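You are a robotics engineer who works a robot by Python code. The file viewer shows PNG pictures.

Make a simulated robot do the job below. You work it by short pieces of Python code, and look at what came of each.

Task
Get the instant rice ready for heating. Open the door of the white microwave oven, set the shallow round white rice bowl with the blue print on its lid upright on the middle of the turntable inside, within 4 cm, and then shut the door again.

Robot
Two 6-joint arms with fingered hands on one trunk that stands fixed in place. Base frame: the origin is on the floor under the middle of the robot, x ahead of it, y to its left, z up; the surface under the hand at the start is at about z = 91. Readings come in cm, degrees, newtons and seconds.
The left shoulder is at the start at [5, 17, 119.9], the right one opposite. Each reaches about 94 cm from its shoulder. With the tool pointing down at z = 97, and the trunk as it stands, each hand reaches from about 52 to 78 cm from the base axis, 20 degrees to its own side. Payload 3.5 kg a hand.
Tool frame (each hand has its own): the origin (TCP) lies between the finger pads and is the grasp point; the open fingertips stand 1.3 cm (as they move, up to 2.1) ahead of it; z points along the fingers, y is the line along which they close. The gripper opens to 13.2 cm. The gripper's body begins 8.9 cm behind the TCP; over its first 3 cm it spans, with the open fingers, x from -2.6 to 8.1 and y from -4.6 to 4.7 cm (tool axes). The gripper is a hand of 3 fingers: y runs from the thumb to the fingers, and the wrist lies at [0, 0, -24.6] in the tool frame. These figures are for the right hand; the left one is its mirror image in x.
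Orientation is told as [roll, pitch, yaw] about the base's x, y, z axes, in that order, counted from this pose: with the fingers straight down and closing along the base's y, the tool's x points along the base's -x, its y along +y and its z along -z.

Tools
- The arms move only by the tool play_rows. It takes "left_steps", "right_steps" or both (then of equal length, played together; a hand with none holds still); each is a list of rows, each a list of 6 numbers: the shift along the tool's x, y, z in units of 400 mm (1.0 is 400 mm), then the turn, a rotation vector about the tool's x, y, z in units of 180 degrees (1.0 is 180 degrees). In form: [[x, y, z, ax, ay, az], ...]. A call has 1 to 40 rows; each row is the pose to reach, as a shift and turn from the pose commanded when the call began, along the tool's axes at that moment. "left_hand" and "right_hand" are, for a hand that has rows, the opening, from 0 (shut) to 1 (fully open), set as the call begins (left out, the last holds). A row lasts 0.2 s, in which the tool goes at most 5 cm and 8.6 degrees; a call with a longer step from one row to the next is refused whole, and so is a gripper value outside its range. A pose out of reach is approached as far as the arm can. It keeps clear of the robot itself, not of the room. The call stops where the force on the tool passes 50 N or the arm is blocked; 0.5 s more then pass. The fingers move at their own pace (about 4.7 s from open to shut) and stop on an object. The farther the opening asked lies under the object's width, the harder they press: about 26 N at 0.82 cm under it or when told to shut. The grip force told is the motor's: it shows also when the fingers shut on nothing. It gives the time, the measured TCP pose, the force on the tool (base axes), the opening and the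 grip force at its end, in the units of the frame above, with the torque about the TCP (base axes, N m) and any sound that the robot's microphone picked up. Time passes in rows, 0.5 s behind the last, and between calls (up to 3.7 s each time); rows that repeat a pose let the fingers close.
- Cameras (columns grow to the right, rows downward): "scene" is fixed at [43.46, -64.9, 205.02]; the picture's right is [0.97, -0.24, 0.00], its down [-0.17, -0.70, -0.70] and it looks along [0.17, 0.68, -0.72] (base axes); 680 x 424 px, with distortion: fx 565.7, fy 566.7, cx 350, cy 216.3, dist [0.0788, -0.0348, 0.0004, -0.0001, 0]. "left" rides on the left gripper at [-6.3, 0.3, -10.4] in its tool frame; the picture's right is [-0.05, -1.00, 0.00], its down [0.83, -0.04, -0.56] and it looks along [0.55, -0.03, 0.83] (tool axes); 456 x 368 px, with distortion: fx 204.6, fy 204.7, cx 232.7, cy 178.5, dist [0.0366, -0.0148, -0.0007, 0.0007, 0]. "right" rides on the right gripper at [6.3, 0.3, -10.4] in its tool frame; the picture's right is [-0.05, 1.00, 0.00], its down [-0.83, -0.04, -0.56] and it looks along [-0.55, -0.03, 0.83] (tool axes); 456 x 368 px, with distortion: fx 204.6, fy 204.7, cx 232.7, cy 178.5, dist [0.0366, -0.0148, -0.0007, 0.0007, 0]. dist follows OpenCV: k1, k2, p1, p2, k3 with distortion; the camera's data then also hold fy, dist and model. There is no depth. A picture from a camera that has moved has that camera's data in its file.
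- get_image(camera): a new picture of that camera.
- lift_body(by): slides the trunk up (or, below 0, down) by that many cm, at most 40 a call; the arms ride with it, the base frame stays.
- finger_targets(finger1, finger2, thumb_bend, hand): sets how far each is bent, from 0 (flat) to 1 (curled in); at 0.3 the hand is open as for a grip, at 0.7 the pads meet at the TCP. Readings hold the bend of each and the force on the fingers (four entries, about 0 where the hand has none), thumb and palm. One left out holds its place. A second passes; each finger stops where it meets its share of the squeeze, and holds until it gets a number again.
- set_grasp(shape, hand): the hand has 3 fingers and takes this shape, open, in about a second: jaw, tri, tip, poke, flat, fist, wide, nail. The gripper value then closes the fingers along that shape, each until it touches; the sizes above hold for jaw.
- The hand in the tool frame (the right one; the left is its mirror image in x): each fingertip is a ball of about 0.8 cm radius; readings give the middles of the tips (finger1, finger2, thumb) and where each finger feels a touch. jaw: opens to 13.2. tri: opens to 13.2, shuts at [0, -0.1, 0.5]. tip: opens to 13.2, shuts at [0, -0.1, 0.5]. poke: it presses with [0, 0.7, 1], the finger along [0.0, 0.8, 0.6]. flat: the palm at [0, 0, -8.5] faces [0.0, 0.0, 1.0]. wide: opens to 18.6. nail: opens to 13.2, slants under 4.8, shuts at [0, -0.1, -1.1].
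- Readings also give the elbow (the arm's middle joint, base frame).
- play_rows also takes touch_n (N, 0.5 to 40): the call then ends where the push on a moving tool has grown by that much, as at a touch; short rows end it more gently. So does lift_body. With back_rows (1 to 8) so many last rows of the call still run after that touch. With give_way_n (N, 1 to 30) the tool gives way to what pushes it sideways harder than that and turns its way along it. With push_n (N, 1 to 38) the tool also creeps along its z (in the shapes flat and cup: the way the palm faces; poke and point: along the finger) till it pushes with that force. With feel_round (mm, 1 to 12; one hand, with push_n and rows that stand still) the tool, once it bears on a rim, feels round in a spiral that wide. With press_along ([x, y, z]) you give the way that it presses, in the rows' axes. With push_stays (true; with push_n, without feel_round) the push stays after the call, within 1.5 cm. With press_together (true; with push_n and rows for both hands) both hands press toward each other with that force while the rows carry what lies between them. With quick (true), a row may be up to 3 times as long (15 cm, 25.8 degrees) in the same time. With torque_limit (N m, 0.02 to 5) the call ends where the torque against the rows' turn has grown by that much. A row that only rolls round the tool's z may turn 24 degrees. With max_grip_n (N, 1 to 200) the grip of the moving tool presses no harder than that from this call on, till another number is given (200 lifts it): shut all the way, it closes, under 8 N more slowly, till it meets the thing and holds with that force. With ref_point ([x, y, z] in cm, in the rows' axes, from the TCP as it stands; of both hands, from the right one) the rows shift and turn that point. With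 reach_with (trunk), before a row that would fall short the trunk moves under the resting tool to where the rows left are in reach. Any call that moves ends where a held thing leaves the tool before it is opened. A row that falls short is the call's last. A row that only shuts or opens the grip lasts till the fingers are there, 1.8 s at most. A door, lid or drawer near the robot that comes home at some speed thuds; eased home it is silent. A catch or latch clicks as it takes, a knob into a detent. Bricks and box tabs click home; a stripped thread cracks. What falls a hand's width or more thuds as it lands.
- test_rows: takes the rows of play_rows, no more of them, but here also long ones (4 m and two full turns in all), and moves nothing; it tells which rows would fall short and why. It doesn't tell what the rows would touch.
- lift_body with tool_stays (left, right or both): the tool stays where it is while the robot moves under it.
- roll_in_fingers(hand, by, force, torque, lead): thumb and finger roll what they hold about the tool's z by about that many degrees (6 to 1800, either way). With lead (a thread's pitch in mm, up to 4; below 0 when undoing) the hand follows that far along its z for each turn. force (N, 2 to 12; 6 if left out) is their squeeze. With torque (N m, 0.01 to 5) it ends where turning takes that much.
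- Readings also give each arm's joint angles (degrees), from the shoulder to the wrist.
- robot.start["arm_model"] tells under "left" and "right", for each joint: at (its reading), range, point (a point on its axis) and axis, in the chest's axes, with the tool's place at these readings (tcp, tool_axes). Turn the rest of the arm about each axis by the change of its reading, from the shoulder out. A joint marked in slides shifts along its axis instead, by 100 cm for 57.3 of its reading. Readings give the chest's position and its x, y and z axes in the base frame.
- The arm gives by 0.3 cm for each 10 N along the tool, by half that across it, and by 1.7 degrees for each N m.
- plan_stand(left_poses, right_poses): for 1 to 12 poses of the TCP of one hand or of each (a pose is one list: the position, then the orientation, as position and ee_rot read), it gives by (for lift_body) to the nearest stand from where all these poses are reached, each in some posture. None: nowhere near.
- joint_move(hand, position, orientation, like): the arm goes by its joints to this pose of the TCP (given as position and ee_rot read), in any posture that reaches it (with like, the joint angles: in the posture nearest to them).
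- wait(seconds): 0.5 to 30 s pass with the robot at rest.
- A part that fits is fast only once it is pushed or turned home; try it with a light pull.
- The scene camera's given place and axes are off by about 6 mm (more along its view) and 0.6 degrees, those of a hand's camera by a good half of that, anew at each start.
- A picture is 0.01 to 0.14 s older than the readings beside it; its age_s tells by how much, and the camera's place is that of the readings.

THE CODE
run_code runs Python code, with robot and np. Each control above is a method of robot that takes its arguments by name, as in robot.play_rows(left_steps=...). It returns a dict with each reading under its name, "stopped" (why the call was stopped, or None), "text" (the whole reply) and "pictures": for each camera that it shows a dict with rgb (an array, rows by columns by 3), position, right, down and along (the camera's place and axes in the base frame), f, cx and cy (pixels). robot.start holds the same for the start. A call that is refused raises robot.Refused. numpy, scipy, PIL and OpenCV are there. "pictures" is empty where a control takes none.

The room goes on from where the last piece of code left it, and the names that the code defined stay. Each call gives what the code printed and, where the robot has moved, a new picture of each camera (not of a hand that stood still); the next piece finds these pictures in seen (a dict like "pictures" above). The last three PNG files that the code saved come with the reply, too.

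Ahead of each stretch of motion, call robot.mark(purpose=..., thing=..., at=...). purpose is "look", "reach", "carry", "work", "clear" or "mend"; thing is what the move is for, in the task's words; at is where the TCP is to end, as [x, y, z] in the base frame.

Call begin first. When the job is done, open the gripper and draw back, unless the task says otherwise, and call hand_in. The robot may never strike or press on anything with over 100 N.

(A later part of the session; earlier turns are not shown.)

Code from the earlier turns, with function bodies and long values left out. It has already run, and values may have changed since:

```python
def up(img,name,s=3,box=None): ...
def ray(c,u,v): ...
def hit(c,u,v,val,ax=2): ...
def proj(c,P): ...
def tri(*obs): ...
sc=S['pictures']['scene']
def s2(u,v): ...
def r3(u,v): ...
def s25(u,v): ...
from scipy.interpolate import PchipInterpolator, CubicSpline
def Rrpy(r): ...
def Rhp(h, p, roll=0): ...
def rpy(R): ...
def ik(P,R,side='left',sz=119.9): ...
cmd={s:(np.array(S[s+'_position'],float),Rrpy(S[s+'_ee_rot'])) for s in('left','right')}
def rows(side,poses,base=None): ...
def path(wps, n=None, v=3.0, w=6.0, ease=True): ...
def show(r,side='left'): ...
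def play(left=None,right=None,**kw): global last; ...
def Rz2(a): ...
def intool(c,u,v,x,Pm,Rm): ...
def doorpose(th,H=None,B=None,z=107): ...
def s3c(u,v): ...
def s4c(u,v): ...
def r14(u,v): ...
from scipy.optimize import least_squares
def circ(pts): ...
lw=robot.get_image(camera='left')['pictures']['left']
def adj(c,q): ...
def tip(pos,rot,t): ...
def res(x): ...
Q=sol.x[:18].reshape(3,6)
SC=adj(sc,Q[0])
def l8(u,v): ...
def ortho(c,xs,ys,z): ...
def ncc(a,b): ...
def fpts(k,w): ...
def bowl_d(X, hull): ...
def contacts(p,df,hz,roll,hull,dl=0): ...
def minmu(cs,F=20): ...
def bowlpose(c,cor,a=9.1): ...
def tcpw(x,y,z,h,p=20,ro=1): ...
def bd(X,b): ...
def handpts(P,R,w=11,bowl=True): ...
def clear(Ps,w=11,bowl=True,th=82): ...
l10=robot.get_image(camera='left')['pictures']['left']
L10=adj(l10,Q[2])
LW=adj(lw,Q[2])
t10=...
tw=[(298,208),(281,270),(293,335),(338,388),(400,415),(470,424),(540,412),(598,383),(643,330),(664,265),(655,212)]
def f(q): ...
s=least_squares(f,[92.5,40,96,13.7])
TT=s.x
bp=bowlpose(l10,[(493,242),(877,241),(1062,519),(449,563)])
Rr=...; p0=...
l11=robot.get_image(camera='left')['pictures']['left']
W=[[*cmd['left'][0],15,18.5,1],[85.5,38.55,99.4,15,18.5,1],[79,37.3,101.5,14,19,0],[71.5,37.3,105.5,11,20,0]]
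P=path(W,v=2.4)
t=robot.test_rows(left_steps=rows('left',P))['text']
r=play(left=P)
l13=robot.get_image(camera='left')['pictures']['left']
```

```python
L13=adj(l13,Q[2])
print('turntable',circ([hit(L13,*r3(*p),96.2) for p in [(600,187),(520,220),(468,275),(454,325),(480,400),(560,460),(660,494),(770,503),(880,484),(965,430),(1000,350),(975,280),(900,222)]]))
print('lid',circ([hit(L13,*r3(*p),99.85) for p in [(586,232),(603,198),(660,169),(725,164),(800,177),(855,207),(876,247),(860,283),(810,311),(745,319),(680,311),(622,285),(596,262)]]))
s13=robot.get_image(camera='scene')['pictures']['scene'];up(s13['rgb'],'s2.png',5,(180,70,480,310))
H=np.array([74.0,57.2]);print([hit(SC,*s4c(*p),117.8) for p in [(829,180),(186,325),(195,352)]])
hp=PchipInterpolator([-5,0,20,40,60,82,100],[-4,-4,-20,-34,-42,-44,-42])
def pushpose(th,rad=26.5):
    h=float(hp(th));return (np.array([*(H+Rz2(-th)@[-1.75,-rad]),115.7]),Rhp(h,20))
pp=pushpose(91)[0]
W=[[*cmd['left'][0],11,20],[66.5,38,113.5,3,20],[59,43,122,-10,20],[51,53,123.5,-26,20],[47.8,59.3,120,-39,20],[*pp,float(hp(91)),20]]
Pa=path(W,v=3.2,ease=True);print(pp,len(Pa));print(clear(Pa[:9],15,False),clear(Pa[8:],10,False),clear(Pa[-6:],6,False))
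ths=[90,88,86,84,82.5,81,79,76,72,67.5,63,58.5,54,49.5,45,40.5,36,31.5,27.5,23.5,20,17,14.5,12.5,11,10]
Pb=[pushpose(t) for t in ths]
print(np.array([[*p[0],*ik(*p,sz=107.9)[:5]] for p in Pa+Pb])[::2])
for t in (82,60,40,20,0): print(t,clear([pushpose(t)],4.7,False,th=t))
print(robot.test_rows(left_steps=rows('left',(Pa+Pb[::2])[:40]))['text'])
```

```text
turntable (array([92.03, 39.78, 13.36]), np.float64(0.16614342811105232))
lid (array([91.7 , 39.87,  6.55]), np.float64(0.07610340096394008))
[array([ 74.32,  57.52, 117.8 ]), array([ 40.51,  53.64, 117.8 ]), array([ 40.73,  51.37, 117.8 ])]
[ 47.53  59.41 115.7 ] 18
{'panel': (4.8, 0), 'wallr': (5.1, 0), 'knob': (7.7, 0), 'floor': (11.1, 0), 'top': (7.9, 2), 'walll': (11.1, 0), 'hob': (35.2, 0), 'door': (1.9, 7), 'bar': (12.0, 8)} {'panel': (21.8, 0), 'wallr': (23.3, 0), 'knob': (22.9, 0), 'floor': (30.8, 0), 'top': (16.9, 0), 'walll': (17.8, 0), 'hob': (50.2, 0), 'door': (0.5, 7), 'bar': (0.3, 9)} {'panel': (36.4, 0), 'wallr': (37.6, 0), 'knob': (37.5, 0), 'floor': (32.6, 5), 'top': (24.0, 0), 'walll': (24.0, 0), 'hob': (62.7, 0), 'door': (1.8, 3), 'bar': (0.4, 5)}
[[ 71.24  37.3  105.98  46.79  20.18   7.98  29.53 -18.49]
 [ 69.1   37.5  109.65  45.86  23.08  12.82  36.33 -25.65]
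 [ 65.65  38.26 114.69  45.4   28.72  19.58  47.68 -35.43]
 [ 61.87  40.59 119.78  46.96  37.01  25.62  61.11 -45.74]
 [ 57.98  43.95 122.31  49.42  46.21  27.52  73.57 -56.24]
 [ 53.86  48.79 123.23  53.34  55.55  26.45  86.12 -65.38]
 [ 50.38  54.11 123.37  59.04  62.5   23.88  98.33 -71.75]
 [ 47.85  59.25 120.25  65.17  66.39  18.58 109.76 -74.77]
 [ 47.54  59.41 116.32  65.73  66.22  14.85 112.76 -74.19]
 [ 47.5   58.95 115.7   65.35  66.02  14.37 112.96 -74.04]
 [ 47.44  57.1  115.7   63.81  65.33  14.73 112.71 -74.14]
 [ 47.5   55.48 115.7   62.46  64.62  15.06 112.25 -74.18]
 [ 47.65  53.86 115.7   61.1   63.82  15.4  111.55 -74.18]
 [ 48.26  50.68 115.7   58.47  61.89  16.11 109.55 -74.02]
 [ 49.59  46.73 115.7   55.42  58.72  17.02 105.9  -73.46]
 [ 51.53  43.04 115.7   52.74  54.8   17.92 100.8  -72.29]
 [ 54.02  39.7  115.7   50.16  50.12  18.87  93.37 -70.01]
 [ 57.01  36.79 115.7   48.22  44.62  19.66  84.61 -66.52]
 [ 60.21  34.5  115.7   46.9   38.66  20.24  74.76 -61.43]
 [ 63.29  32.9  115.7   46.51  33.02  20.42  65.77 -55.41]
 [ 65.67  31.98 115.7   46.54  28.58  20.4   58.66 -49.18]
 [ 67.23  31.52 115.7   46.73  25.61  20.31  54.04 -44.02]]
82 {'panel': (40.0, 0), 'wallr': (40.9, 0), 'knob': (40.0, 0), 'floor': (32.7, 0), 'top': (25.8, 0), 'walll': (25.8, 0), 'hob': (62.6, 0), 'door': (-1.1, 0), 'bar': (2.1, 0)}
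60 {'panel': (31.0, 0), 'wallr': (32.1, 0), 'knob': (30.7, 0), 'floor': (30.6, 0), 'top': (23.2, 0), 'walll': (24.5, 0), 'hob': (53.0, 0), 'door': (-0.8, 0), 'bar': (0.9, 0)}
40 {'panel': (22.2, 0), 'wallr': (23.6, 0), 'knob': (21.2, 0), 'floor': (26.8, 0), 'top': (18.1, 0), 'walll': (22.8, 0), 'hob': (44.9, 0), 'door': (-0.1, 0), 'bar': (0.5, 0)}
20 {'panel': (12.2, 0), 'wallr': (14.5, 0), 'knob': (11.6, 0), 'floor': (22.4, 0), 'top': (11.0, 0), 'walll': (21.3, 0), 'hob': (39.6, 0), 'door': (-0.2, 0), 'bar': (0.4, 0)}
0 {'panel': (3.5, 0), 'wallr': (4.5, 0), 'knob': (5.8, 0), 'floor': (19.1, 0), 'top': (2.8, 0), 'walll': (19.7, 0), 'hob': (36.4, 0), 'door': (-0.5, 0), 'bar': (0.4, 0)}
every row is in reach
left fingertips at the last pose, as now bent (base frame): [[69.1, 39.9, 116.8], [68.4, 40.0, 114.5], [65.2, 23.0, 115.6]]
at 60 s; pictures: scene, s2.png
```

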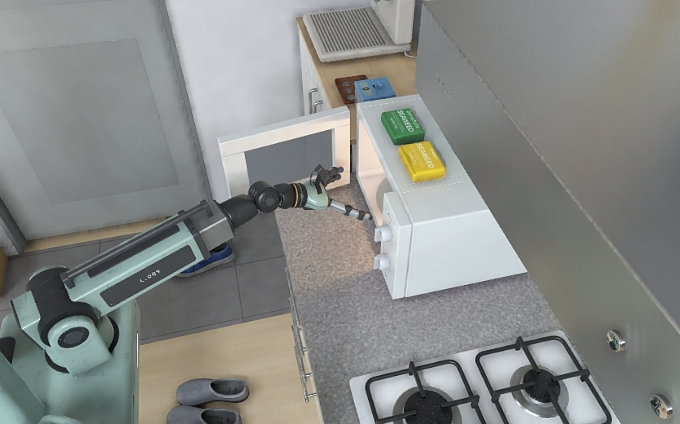

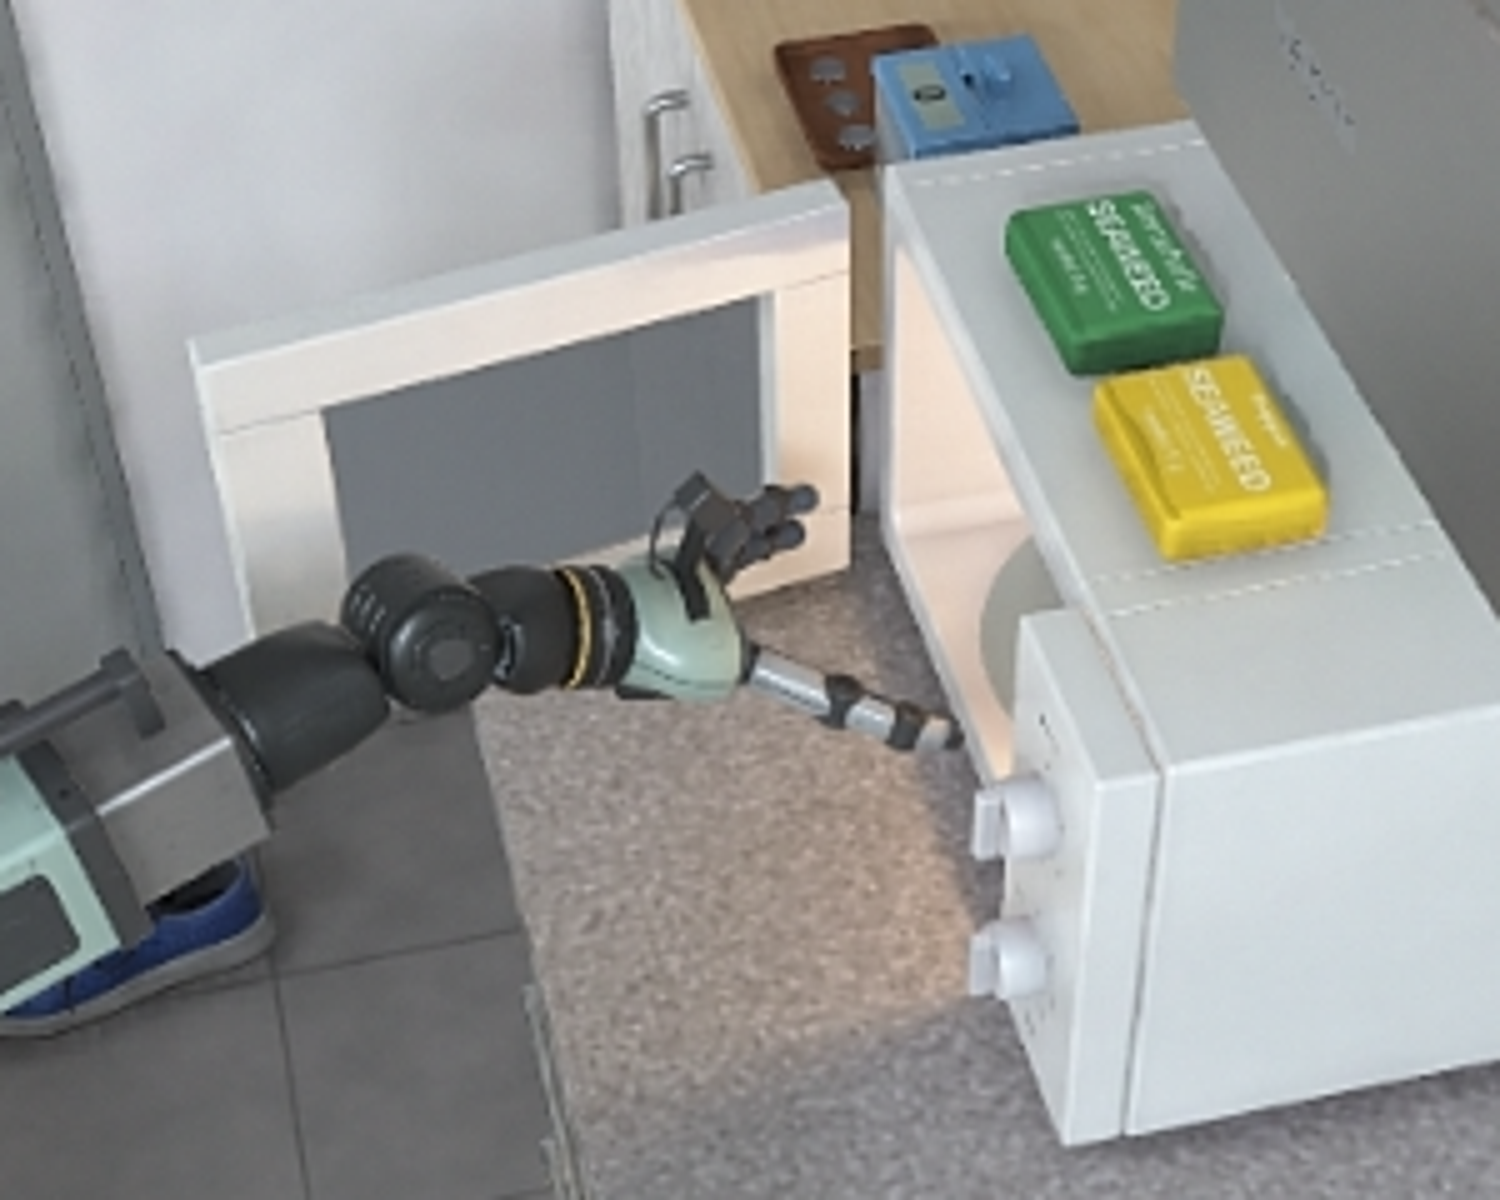

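```python
H=np.array([74.1,57.3]);RAD=23.5
pp=pushpose(92,RAD)[0]
W=[[*cmd['left'][0],11,20],[67,37.8,114,3,20],[60.5,42.5,123,-10,20],[53.5,53,124.3,-26,20],[50.9,59.7,120.5,-39,20],[*pp,float(hp(92)),20]]
Pa=path(W,v=3.0);print(pp,len(Pa));print(clear(Pa[:9],15,False),clear(Pa[8:],10,False))
ths=[90.5,88.5,86.5,84.7,83,81.3,79,76,72,67.5,63,58.5,54,49.5,45,40.5,36,31.5,27.5,23.5,20,17,14.5,12.5,11,10]
Pb=[pushpose(t,RAD) for t in ths]
t=robot.test_rows(left_steps=rows('left',(Pa+Pb[::2])[:40]))['text'];print(t);assert t.startswith('every')
robot.mark(purpose='reach',thing='door of the white microwave oven',at=[float(x) for x in pp])
r=play(left=Pa,left_hand=0.08,max_grip_n=200)
assert not r['stopped']
robot.mark(purpose='work',thing='door of the white microwave oven',at=[float(x) for x in pushpose(0,RAD)[0]])
r=play(left=Pb)
l14=robot.get_image(camera='left')['pictures']['left'];up(l14['rgb'],'l.png',3)
s14=robot.get_image(camera='scene')['pictures']['scene'];up(s14['rgb'],'s2.png',5,(240,70,480,310))
```

```text
[ 50.68  59.87 115.7 ] 19
{'panel': (4.8, 0), 'wallr': (5.1, 0), 'knob': (7.7, 0), 'floor': (11.0, 0), 'top': (7.6, 2), 'walll': (11.0, 0), 'hob': (35.2, 0), 'door': (3.1, 8), 'bar': (13.9, 8)} {'panel': (19.5, 0), 'wallr': (20.9, 0), 'knob': (21.1, 0), 'floor': (29.4, 10), 'top': (15.1, 0), 'walll': (16.6, 0), 'hob': (49.5, 0), 'door': (0.4, 8), 'bar': (1.5, 10)}
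every row is in reach
left fingertips at the last pose, as now bent (base frame): [[69.8, 42.9, 116.8], [69.1, 43.1, 114.5], [65.9, 26.1, 115.7]]
clock: 63.8
left_position: [50.64, 60.03, 115.74]
left_ee_rot: [-0.5, -69.9, -42.6]
left_ft_force: [0.0, -0.2, 0.9]
left_ft_torque: [0.01, 0.03, -0.01]
left_gripper_width: 1.45
left_grip_force: 0.1
left_shape: wide
left_bend: [0.65, 0.66, 0.66]
left_finger forces: [0.1, 0.0, 0.0, 0.0, 0.1, 0.0]
left_fingertips: [[-1.15, 1.58, 0.47], [1.19, 1.47, 0.45], [0.0, -1.65, 0.41]]
left_joint angles: [63.8, 104.0, 0.0, 14.6, 73.3, -110.6, 8.1]
left_elbow: [29.29, 66.87, 121.77]
right_position: [43.89, -33.1, 102.94]
right_ee_rot: [0.0, -0.1, 0.0]
right_ft_force: [1.1, 0.5, 0.3]
right_ft_torque: [0.0, -0.03, 0.01]
right_gripper_width: 13.15
right_grip_force: 0.2
right_shape: jaw
right_bend: [0.3, 0.3, 0.3]
right_finger forces: [0.1, 0.0, 0.0, 0.0, 0.0, 0.0]
right_fingertips: [[1.26, 7.4, 0.52], [-1.23, 7.36, 0.53], [-0.06, -7.49, 0.43]]
right_joint angles: [22.6, 115.1, 0.0, 2.6, 0.0, -115.0, -112.6]
right_elbow: [35.35, -29.52, 123.13]
left joints allow a turn about the tool's z of: [180.0, -160.0]
trunk travel left (down, up): [-56.5, 14.5]
chest position: [0.01, 0.09, 107.87]
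chest axes: [[1.0, 0.0, 0.0002], [0.0, 1.0, -0.0005], [-0.0002, 0.0005, 1.0]]
clock: 69.5
left_position: [68.29, 34.46, 115.65]
left_ee_rot: [0.6, -69.6, -10.7]
left_ft_force: [-0.6, 0.1, 0.2]
left_ft_torque: [-0.01, 0.0, -0.02]
left_gripper_width: 1.48
left_grip_force: 0.0
left_shape: wide
left_bend: [0.65, 0.66, 0.66]
left_finger forces: [0.2, 0.0, 0.0, 0.1, 0.0, 0.0]
left_fingertips: [[-1.15, 1.58, 0.47], [1.19, 1.47, 0.45], [0.0, -1.65, 0.41]]
left_joint angles: [27.9, 109.5, 0.0, 3.8, 45.2, -54.5, 44.3]
left_elbow: [37.23, 34.1, 121.08]
right_position: [43.91, -33.14, 102.92]
right_ee_rot: [0.1, -0.1, 0.0]
right_ft_force: [0.3, 0.5, -1.1]
right_ft_torque: [-0.03, -0.01, -0.02]
right_gripper_width: 13.15
right_grip_force: 0.1
right_shape: jaw
right_bend: [0.3, 0.3, 0.3]
right_finger forces: [0.1, 0.1, 0.0, 0.0, 0.1, 0.0]
right_fingertips: [[1.26, 7.4, 0.52], [-1.23, 7.36, 0.53], [-0.06, -7.49, 0.43]]
right_joint angles: [22.6, 115.1, 0.0, 2.6, 0.0, -115.0, -112.6]
right_elbow: [35.35, -29.52, 123.13]
left joints allow a turn about the tool's z of: [210.0, -120.0]
trunk travel left (down, up): [-56.5, 14.5]
chest position: [0.02, 0.05, 107.87]
chest axes: [[1.0, 0.0, 0.0001], [0.0, 1.0, -0.0001], [-0.0001, 0.0001, 1.0]]
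at 70 s; pictures: scene, left, l.png, s2.png
```

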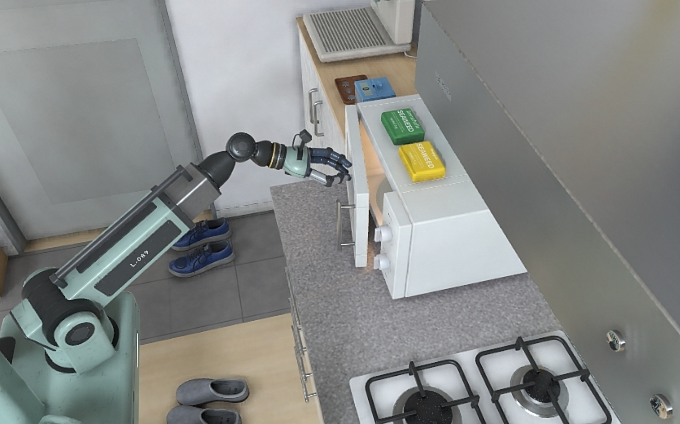

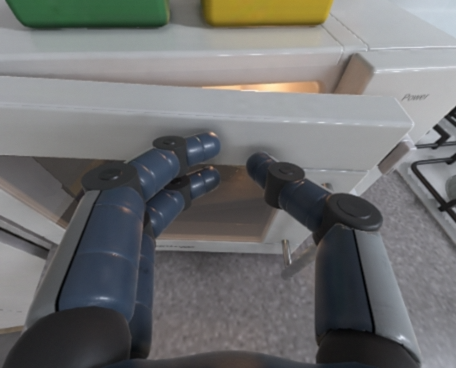

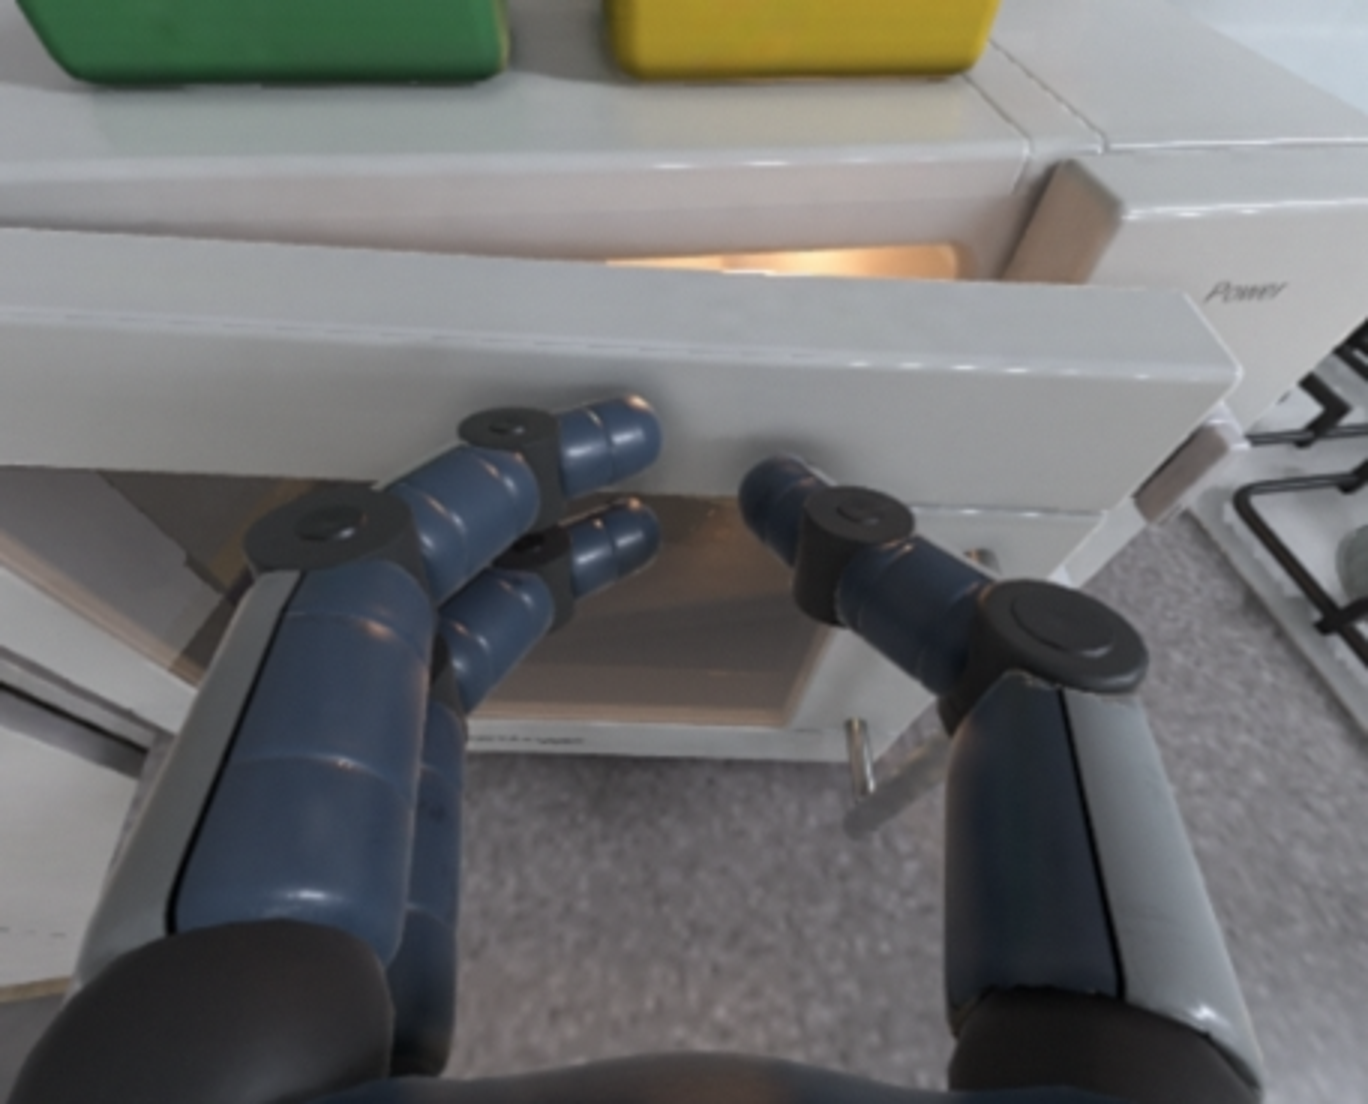

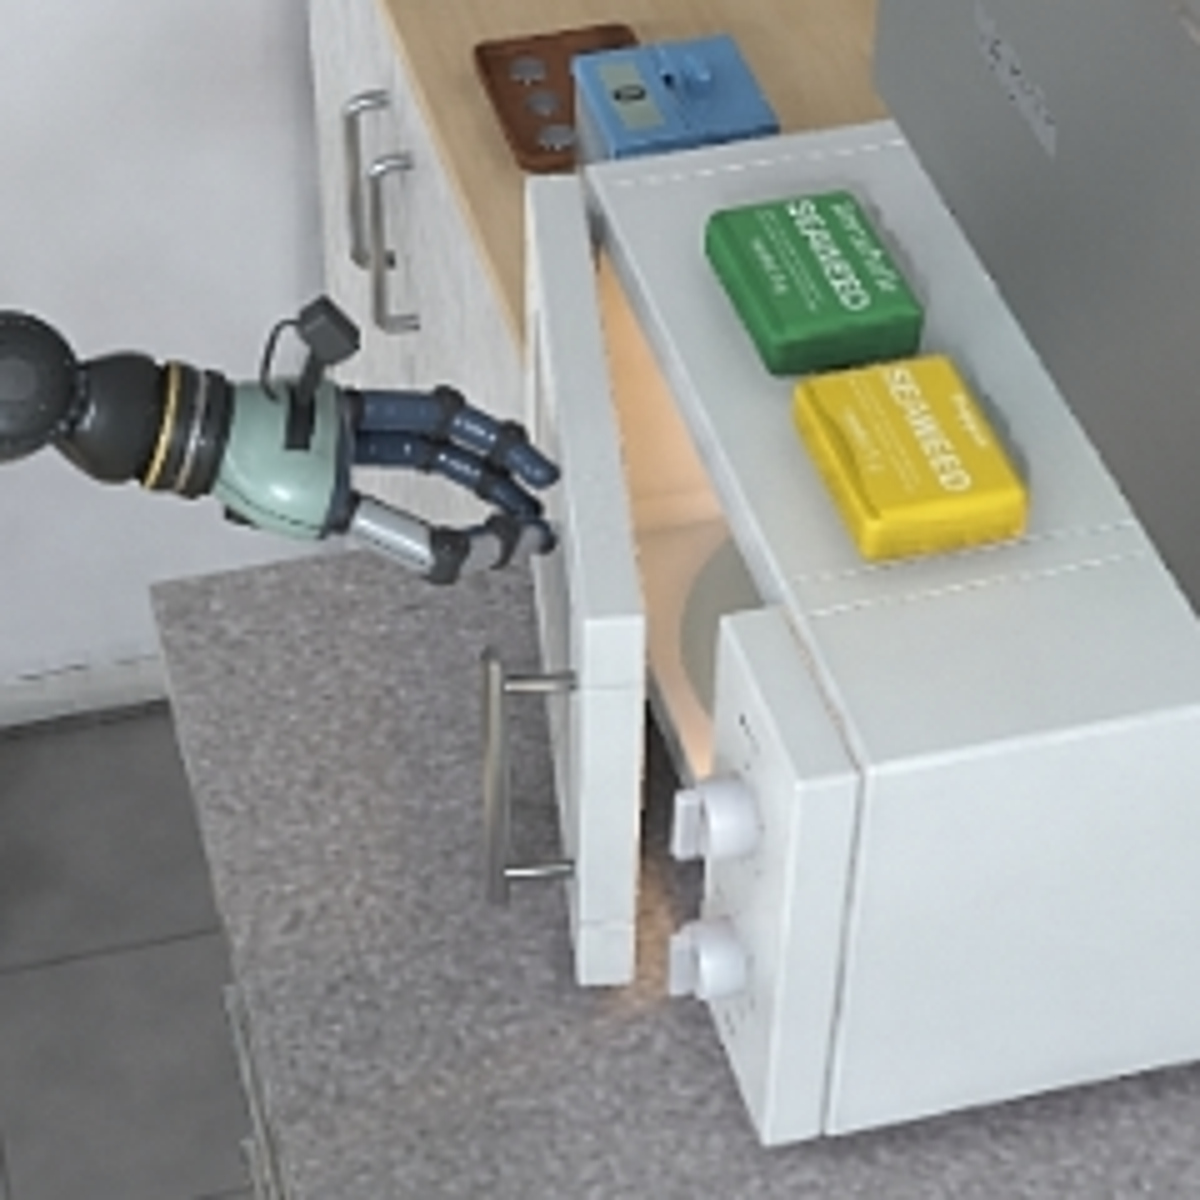

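```python
ths=[9.2,8.1,7,5.9,4.8,3.8,2.9,2.1,1.4,.8,.3,-.1,-.5,-.9]
r=play(left=[pushpose(t,RAD) for t in ths],touch_n=15)
l15=robot.get_image(camera='left')['pictures']['left'];up(l15['rgb'],'l.png',3)
s15=robot.get_image(camera='scene')['pictures']['scene'];up(np.concatenate([sc['rgb'][90:310,330:440],s15['rgb'][90:310,330:440]],1),'s2.png',6)
```

```text
clock: 73.0
left_position: [72.61, 33.73, 115.58]
left_ee_rot: [-0.1, -69.7, -4.0]
left_ft_force: [-6.8, 1.6, -2.1]
left_ft_torque: [0.0, -0.03, 0.12]
left_gripper_width: 1.5
left_grip_force: 0.0
left_shape: wide
left_bend: [0.66, 0.66, 0.66]
left_finger forces: [6.8, 0.0, 0.1, 0.1, 0.1, 0.0]
left_fingertips: [[-1.13, 1.49, 0.37], [1.19, 1.47, 0.45], [0.0, -1.65, 0.41]]
left_touch: [[-1.66, 1.36, 1.36], -, -]
left_joint angles: [22.4, 108.6, 0.0, 5.0, 35.1, -46.8, 54.5]
left_elbow: [40.56, 31.69, 120.81]
right_position: [43.86, -33.12, 102.95]
right_ee_rot: [0.1, -0.1, 0.0]
right_ft_force: [-0.6, -0.6, 0.1]
right_ft_torque: [-0.02, -0.04, 0.0]
right_gripper_width: 13.15
right_grip_force: 0.0
right_shape: jaw
right_bend: [0.3, 0.3, 0.3]
right_finger forces: [0.1, 0.0, 0.1, 0.1, 0.0, 0.1]
right_fingertips: [[1.26, 7.4, 0.52], [-1.23, 7.36, 0.53], [-0.06, -7.49, 0.43]]
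right_joint angles: [22.6, 115.1, 0.0, 2.6, 0.0, -115.0, -112.6]
right_elbow: [35.45, -29.7, 123.69]
left joints allow a turn about the tool's z of: [220.0, -110.0]
trunk travel left (down, up): [-56.5, 14.5]
chest position: [-0.03, 0.07, 107.87]
chest axes: [[1.0, 0.0001, 0.0005], [-0.0001, 1.0, -0.0002], [-0.0005, 0.0002, 1.0]]
heard: click
at 73 s; pictures: scene, left, l.png, s2.png
```

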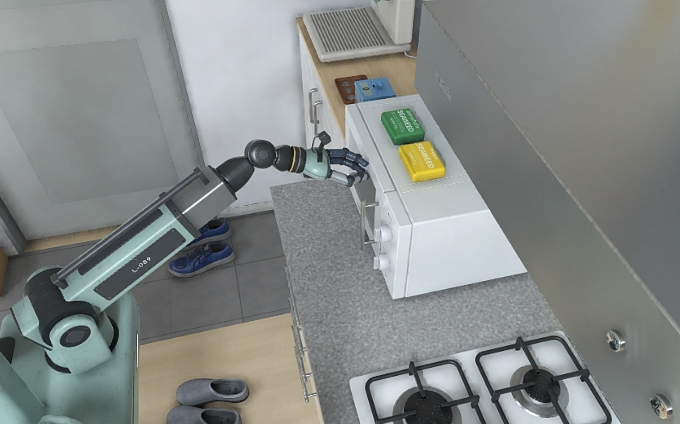

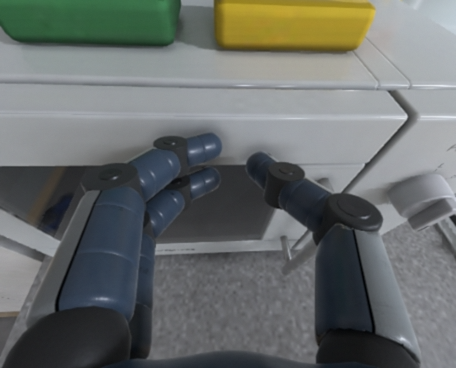

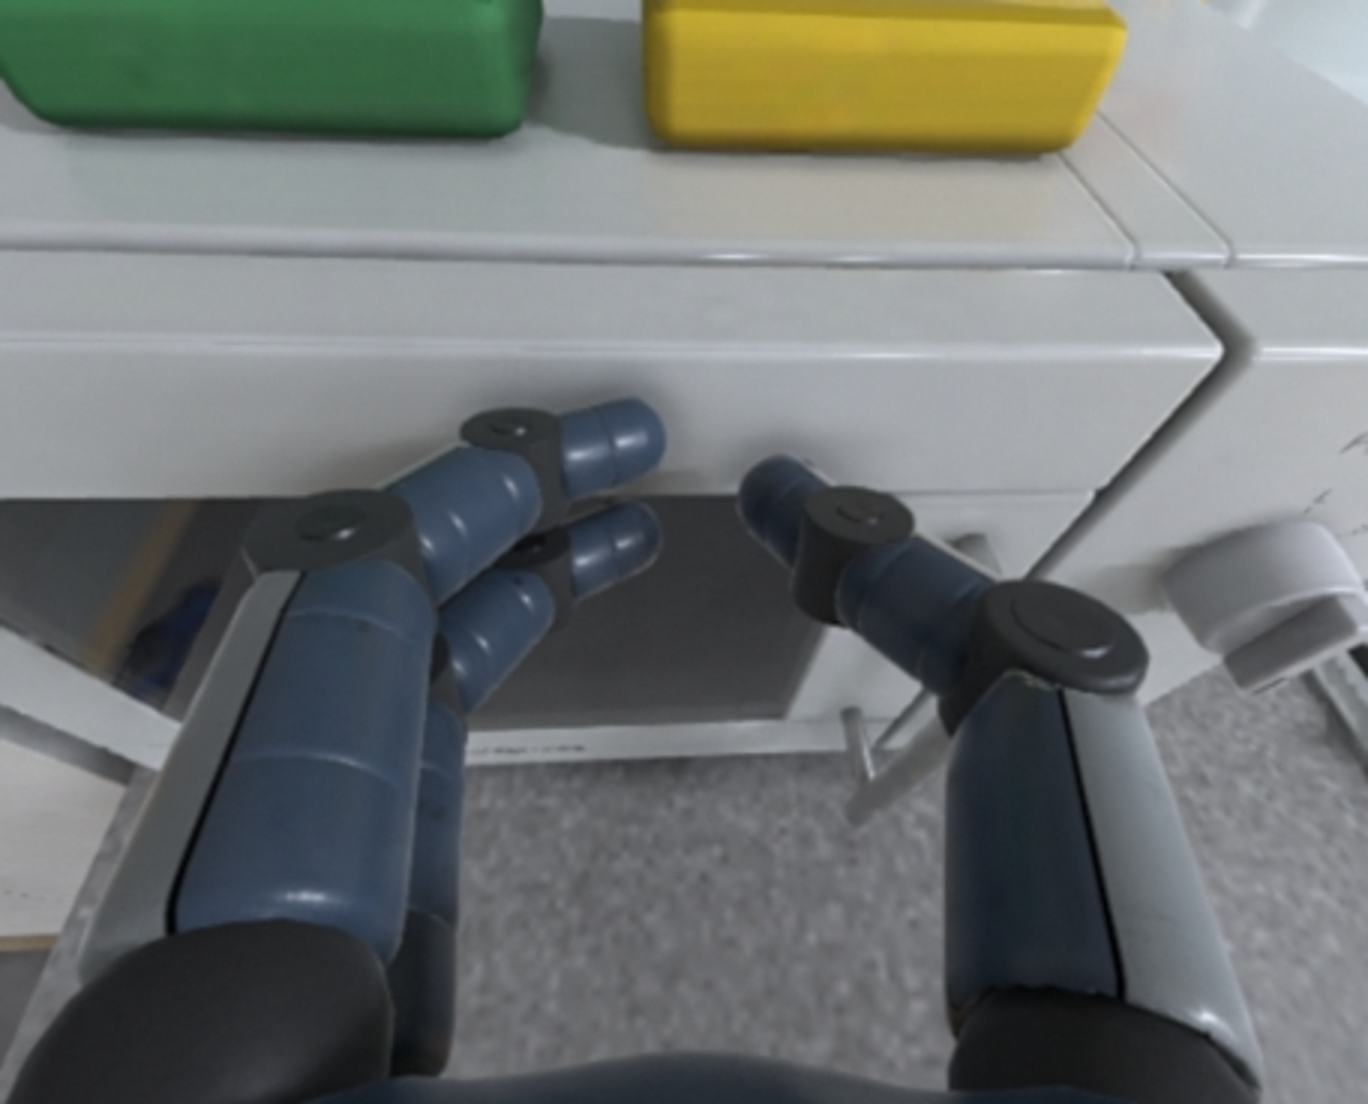

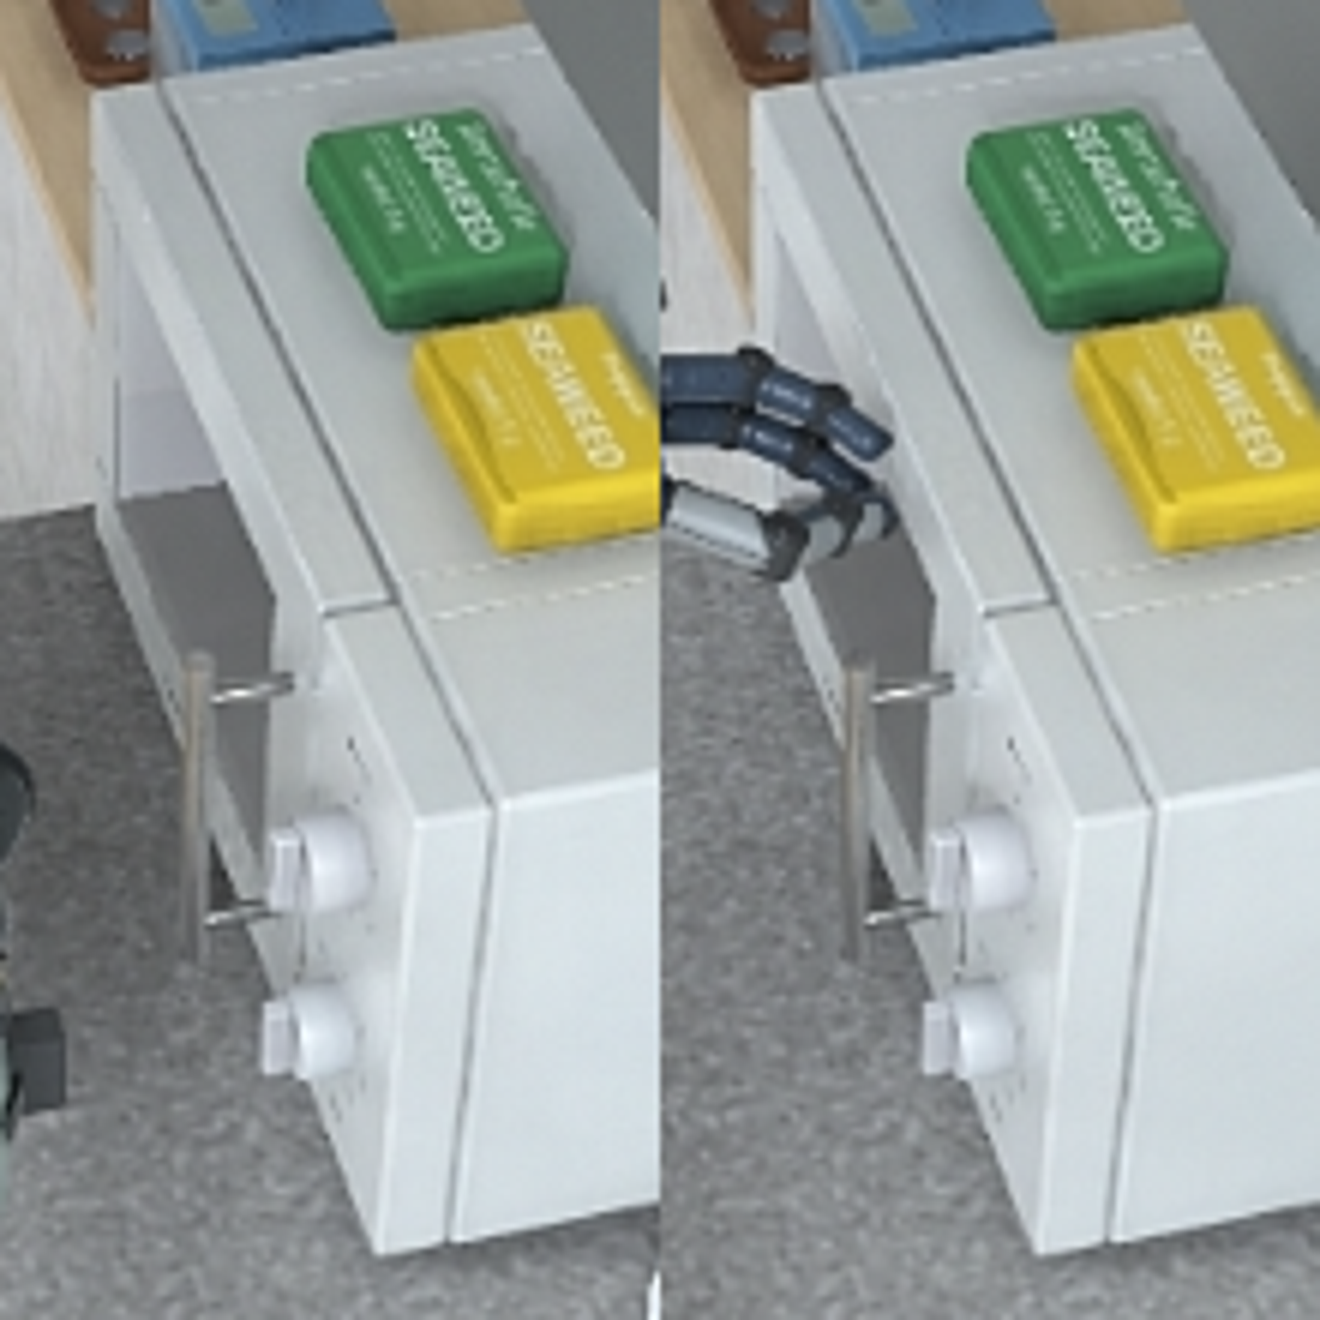

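```python
P=path([[*cmd['left'][0],-4,20],[67.5,35.3,117.6,-5,23],[57,41,121,-10,32]],v=3)
t=robot.test_rows(left_steps=rows('left',P))['text'];print(t);assert t.startswith('every')
robot.mark(purpose='clear',thing='door of the white microwave oven',at=[57,41,121])
r=play(left=P,left_hand=0.72)
s16=robot.get_image(camera='scene')['pictures']['scene'];up(np.concatenate([sc['rgb'][90:310,330:440],s16['rgb'][90:310,330:440]],1),'s2.png',5)
l16=robot.get_image(camera='left')['pictures']['left'];up(255*(l16['rgb']/255.)**.7,'l.png',3)
```

```text
every row is in reach
left fingertips at the last pose, as now bent (base frame): [[58.3, 42.3, 121.7], [57.2, 42.5, 119.6], [57.2, 39.3, 120.7]]
clock: 75.6
left_position: [57.01, 40.95, 120.9]
left_ee_rot: [0.6, -57.9, -10.5]
left_ft_force: [0.0, 0.1, 0.3]
left_ft_torque: [0.0, 0.01, -0.01]
left_gripper_width: 13.33
left_grip_force: 0.1
left_shape: wide
left_bend: [0.28, 0.29, 0.29]
left_finger forces: [0.0, 0.0, 0.0, 0.1, 0.1, 0.0]
left_fingertips: [[-1.17, 7.52, 0.54], [1.21, 7.47, 0.46], [0.04, -7.6, 0.25]]
left_joint angles: [41.1, 121.9, 0.0, 4.1, 41.8, -80.0, 47.6]
left_elbow: [29.98, 39.19, 128.89]
right_position: [43.9, -33.13, 102.92]
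right_ee_rot: [0.1, -0.1, 0.0]
right_ft_force: [-0.4, -0.3, -0.2]
right_ft_torque: [-0.02, 0.0, 0.01]
right_gripper_width: 13.15
right_grip_force: 0.1
right_shape: jaw
right_bend: [0.3, 0.3, 0.3]
right_finger forces: [0.0, 0.1, 0.0, 0.0, 0.1, 0.1]
right_fingertips: [[1.26, 7.4, 0.52], [-1.23, 7.36, 0.53], [-0.06, -7.49, 0.43]]
right_joint angles: [22.6, 115.1, 0.0, 2.6, 0.0, -115.0, -112.6]
right_elbow: [35.24, -29.8, 123.64]
left joints allow a turn about the tool's z of: [220.0, -120.0]
trunk travel left (down, up): [-56.5, 14.5]
chest position: [0.02, 0.05, 107.87]
chest axes: [[1.0, 0.0, 0.0001], [0.0, 1.0, -0.0001], [-0.0001, 0.0001, 1.0]]
at 76 s; pictures: scene, left, s2.png, l.png
```

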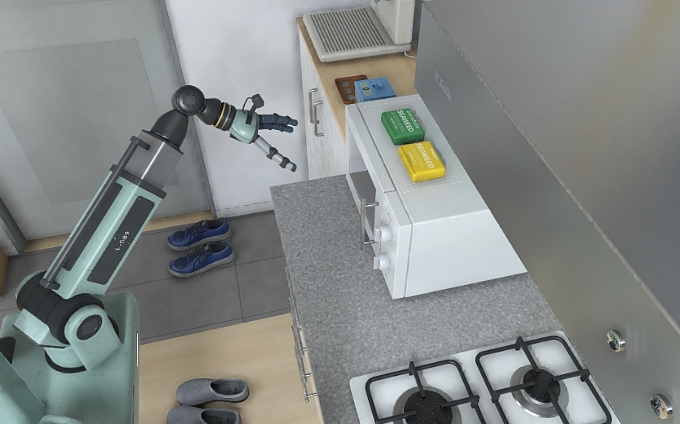

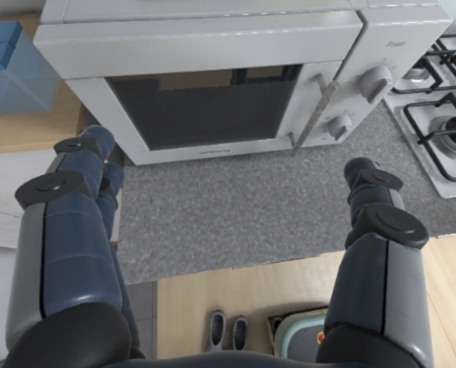

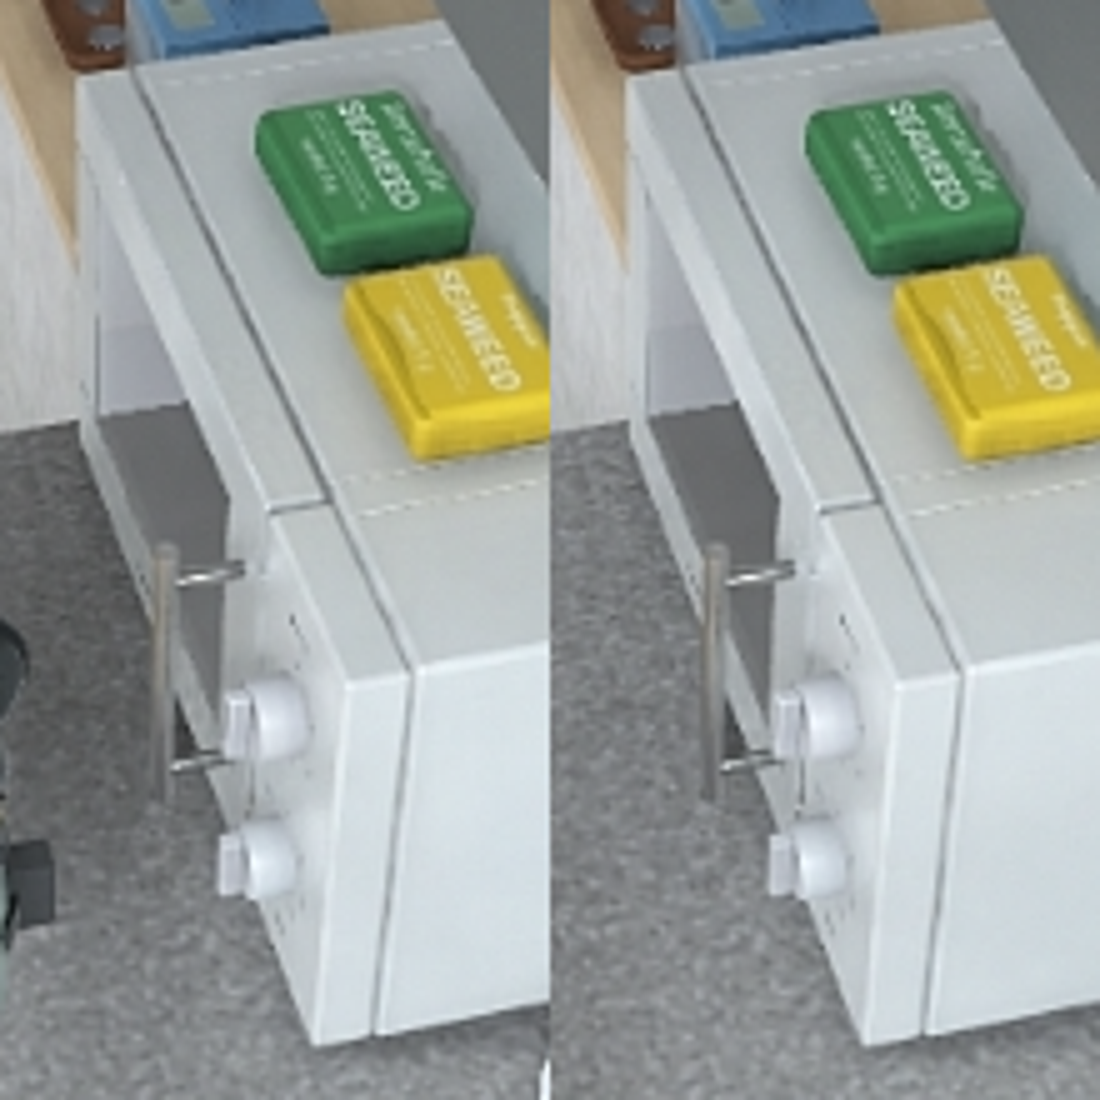

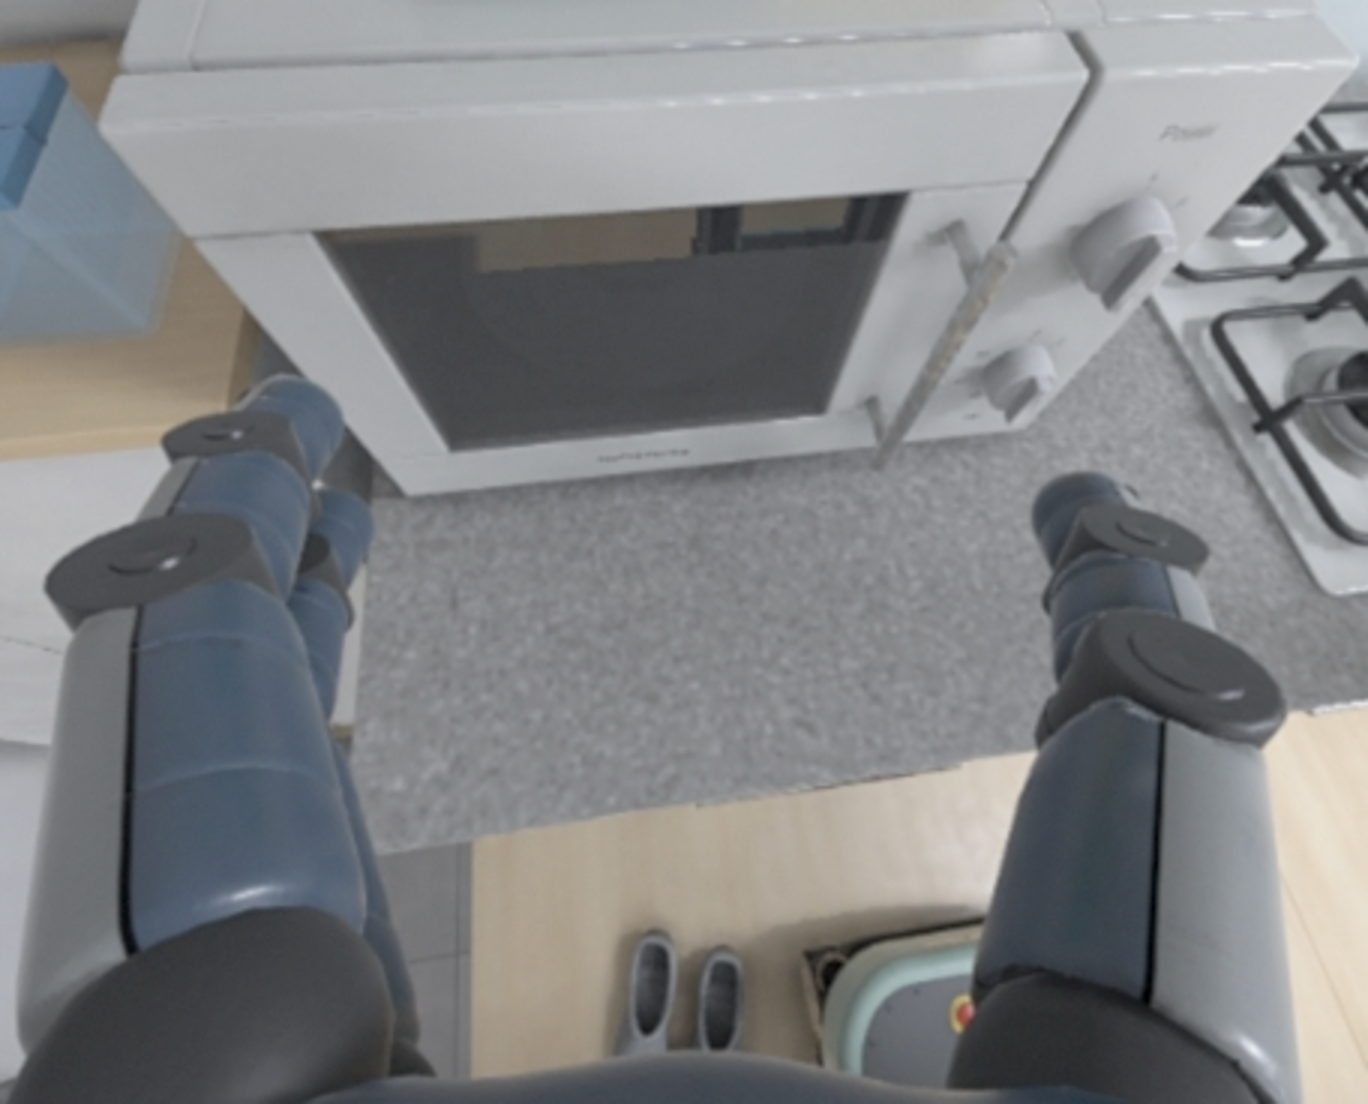

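Request:
hand_in()

```text
Handed in.
```

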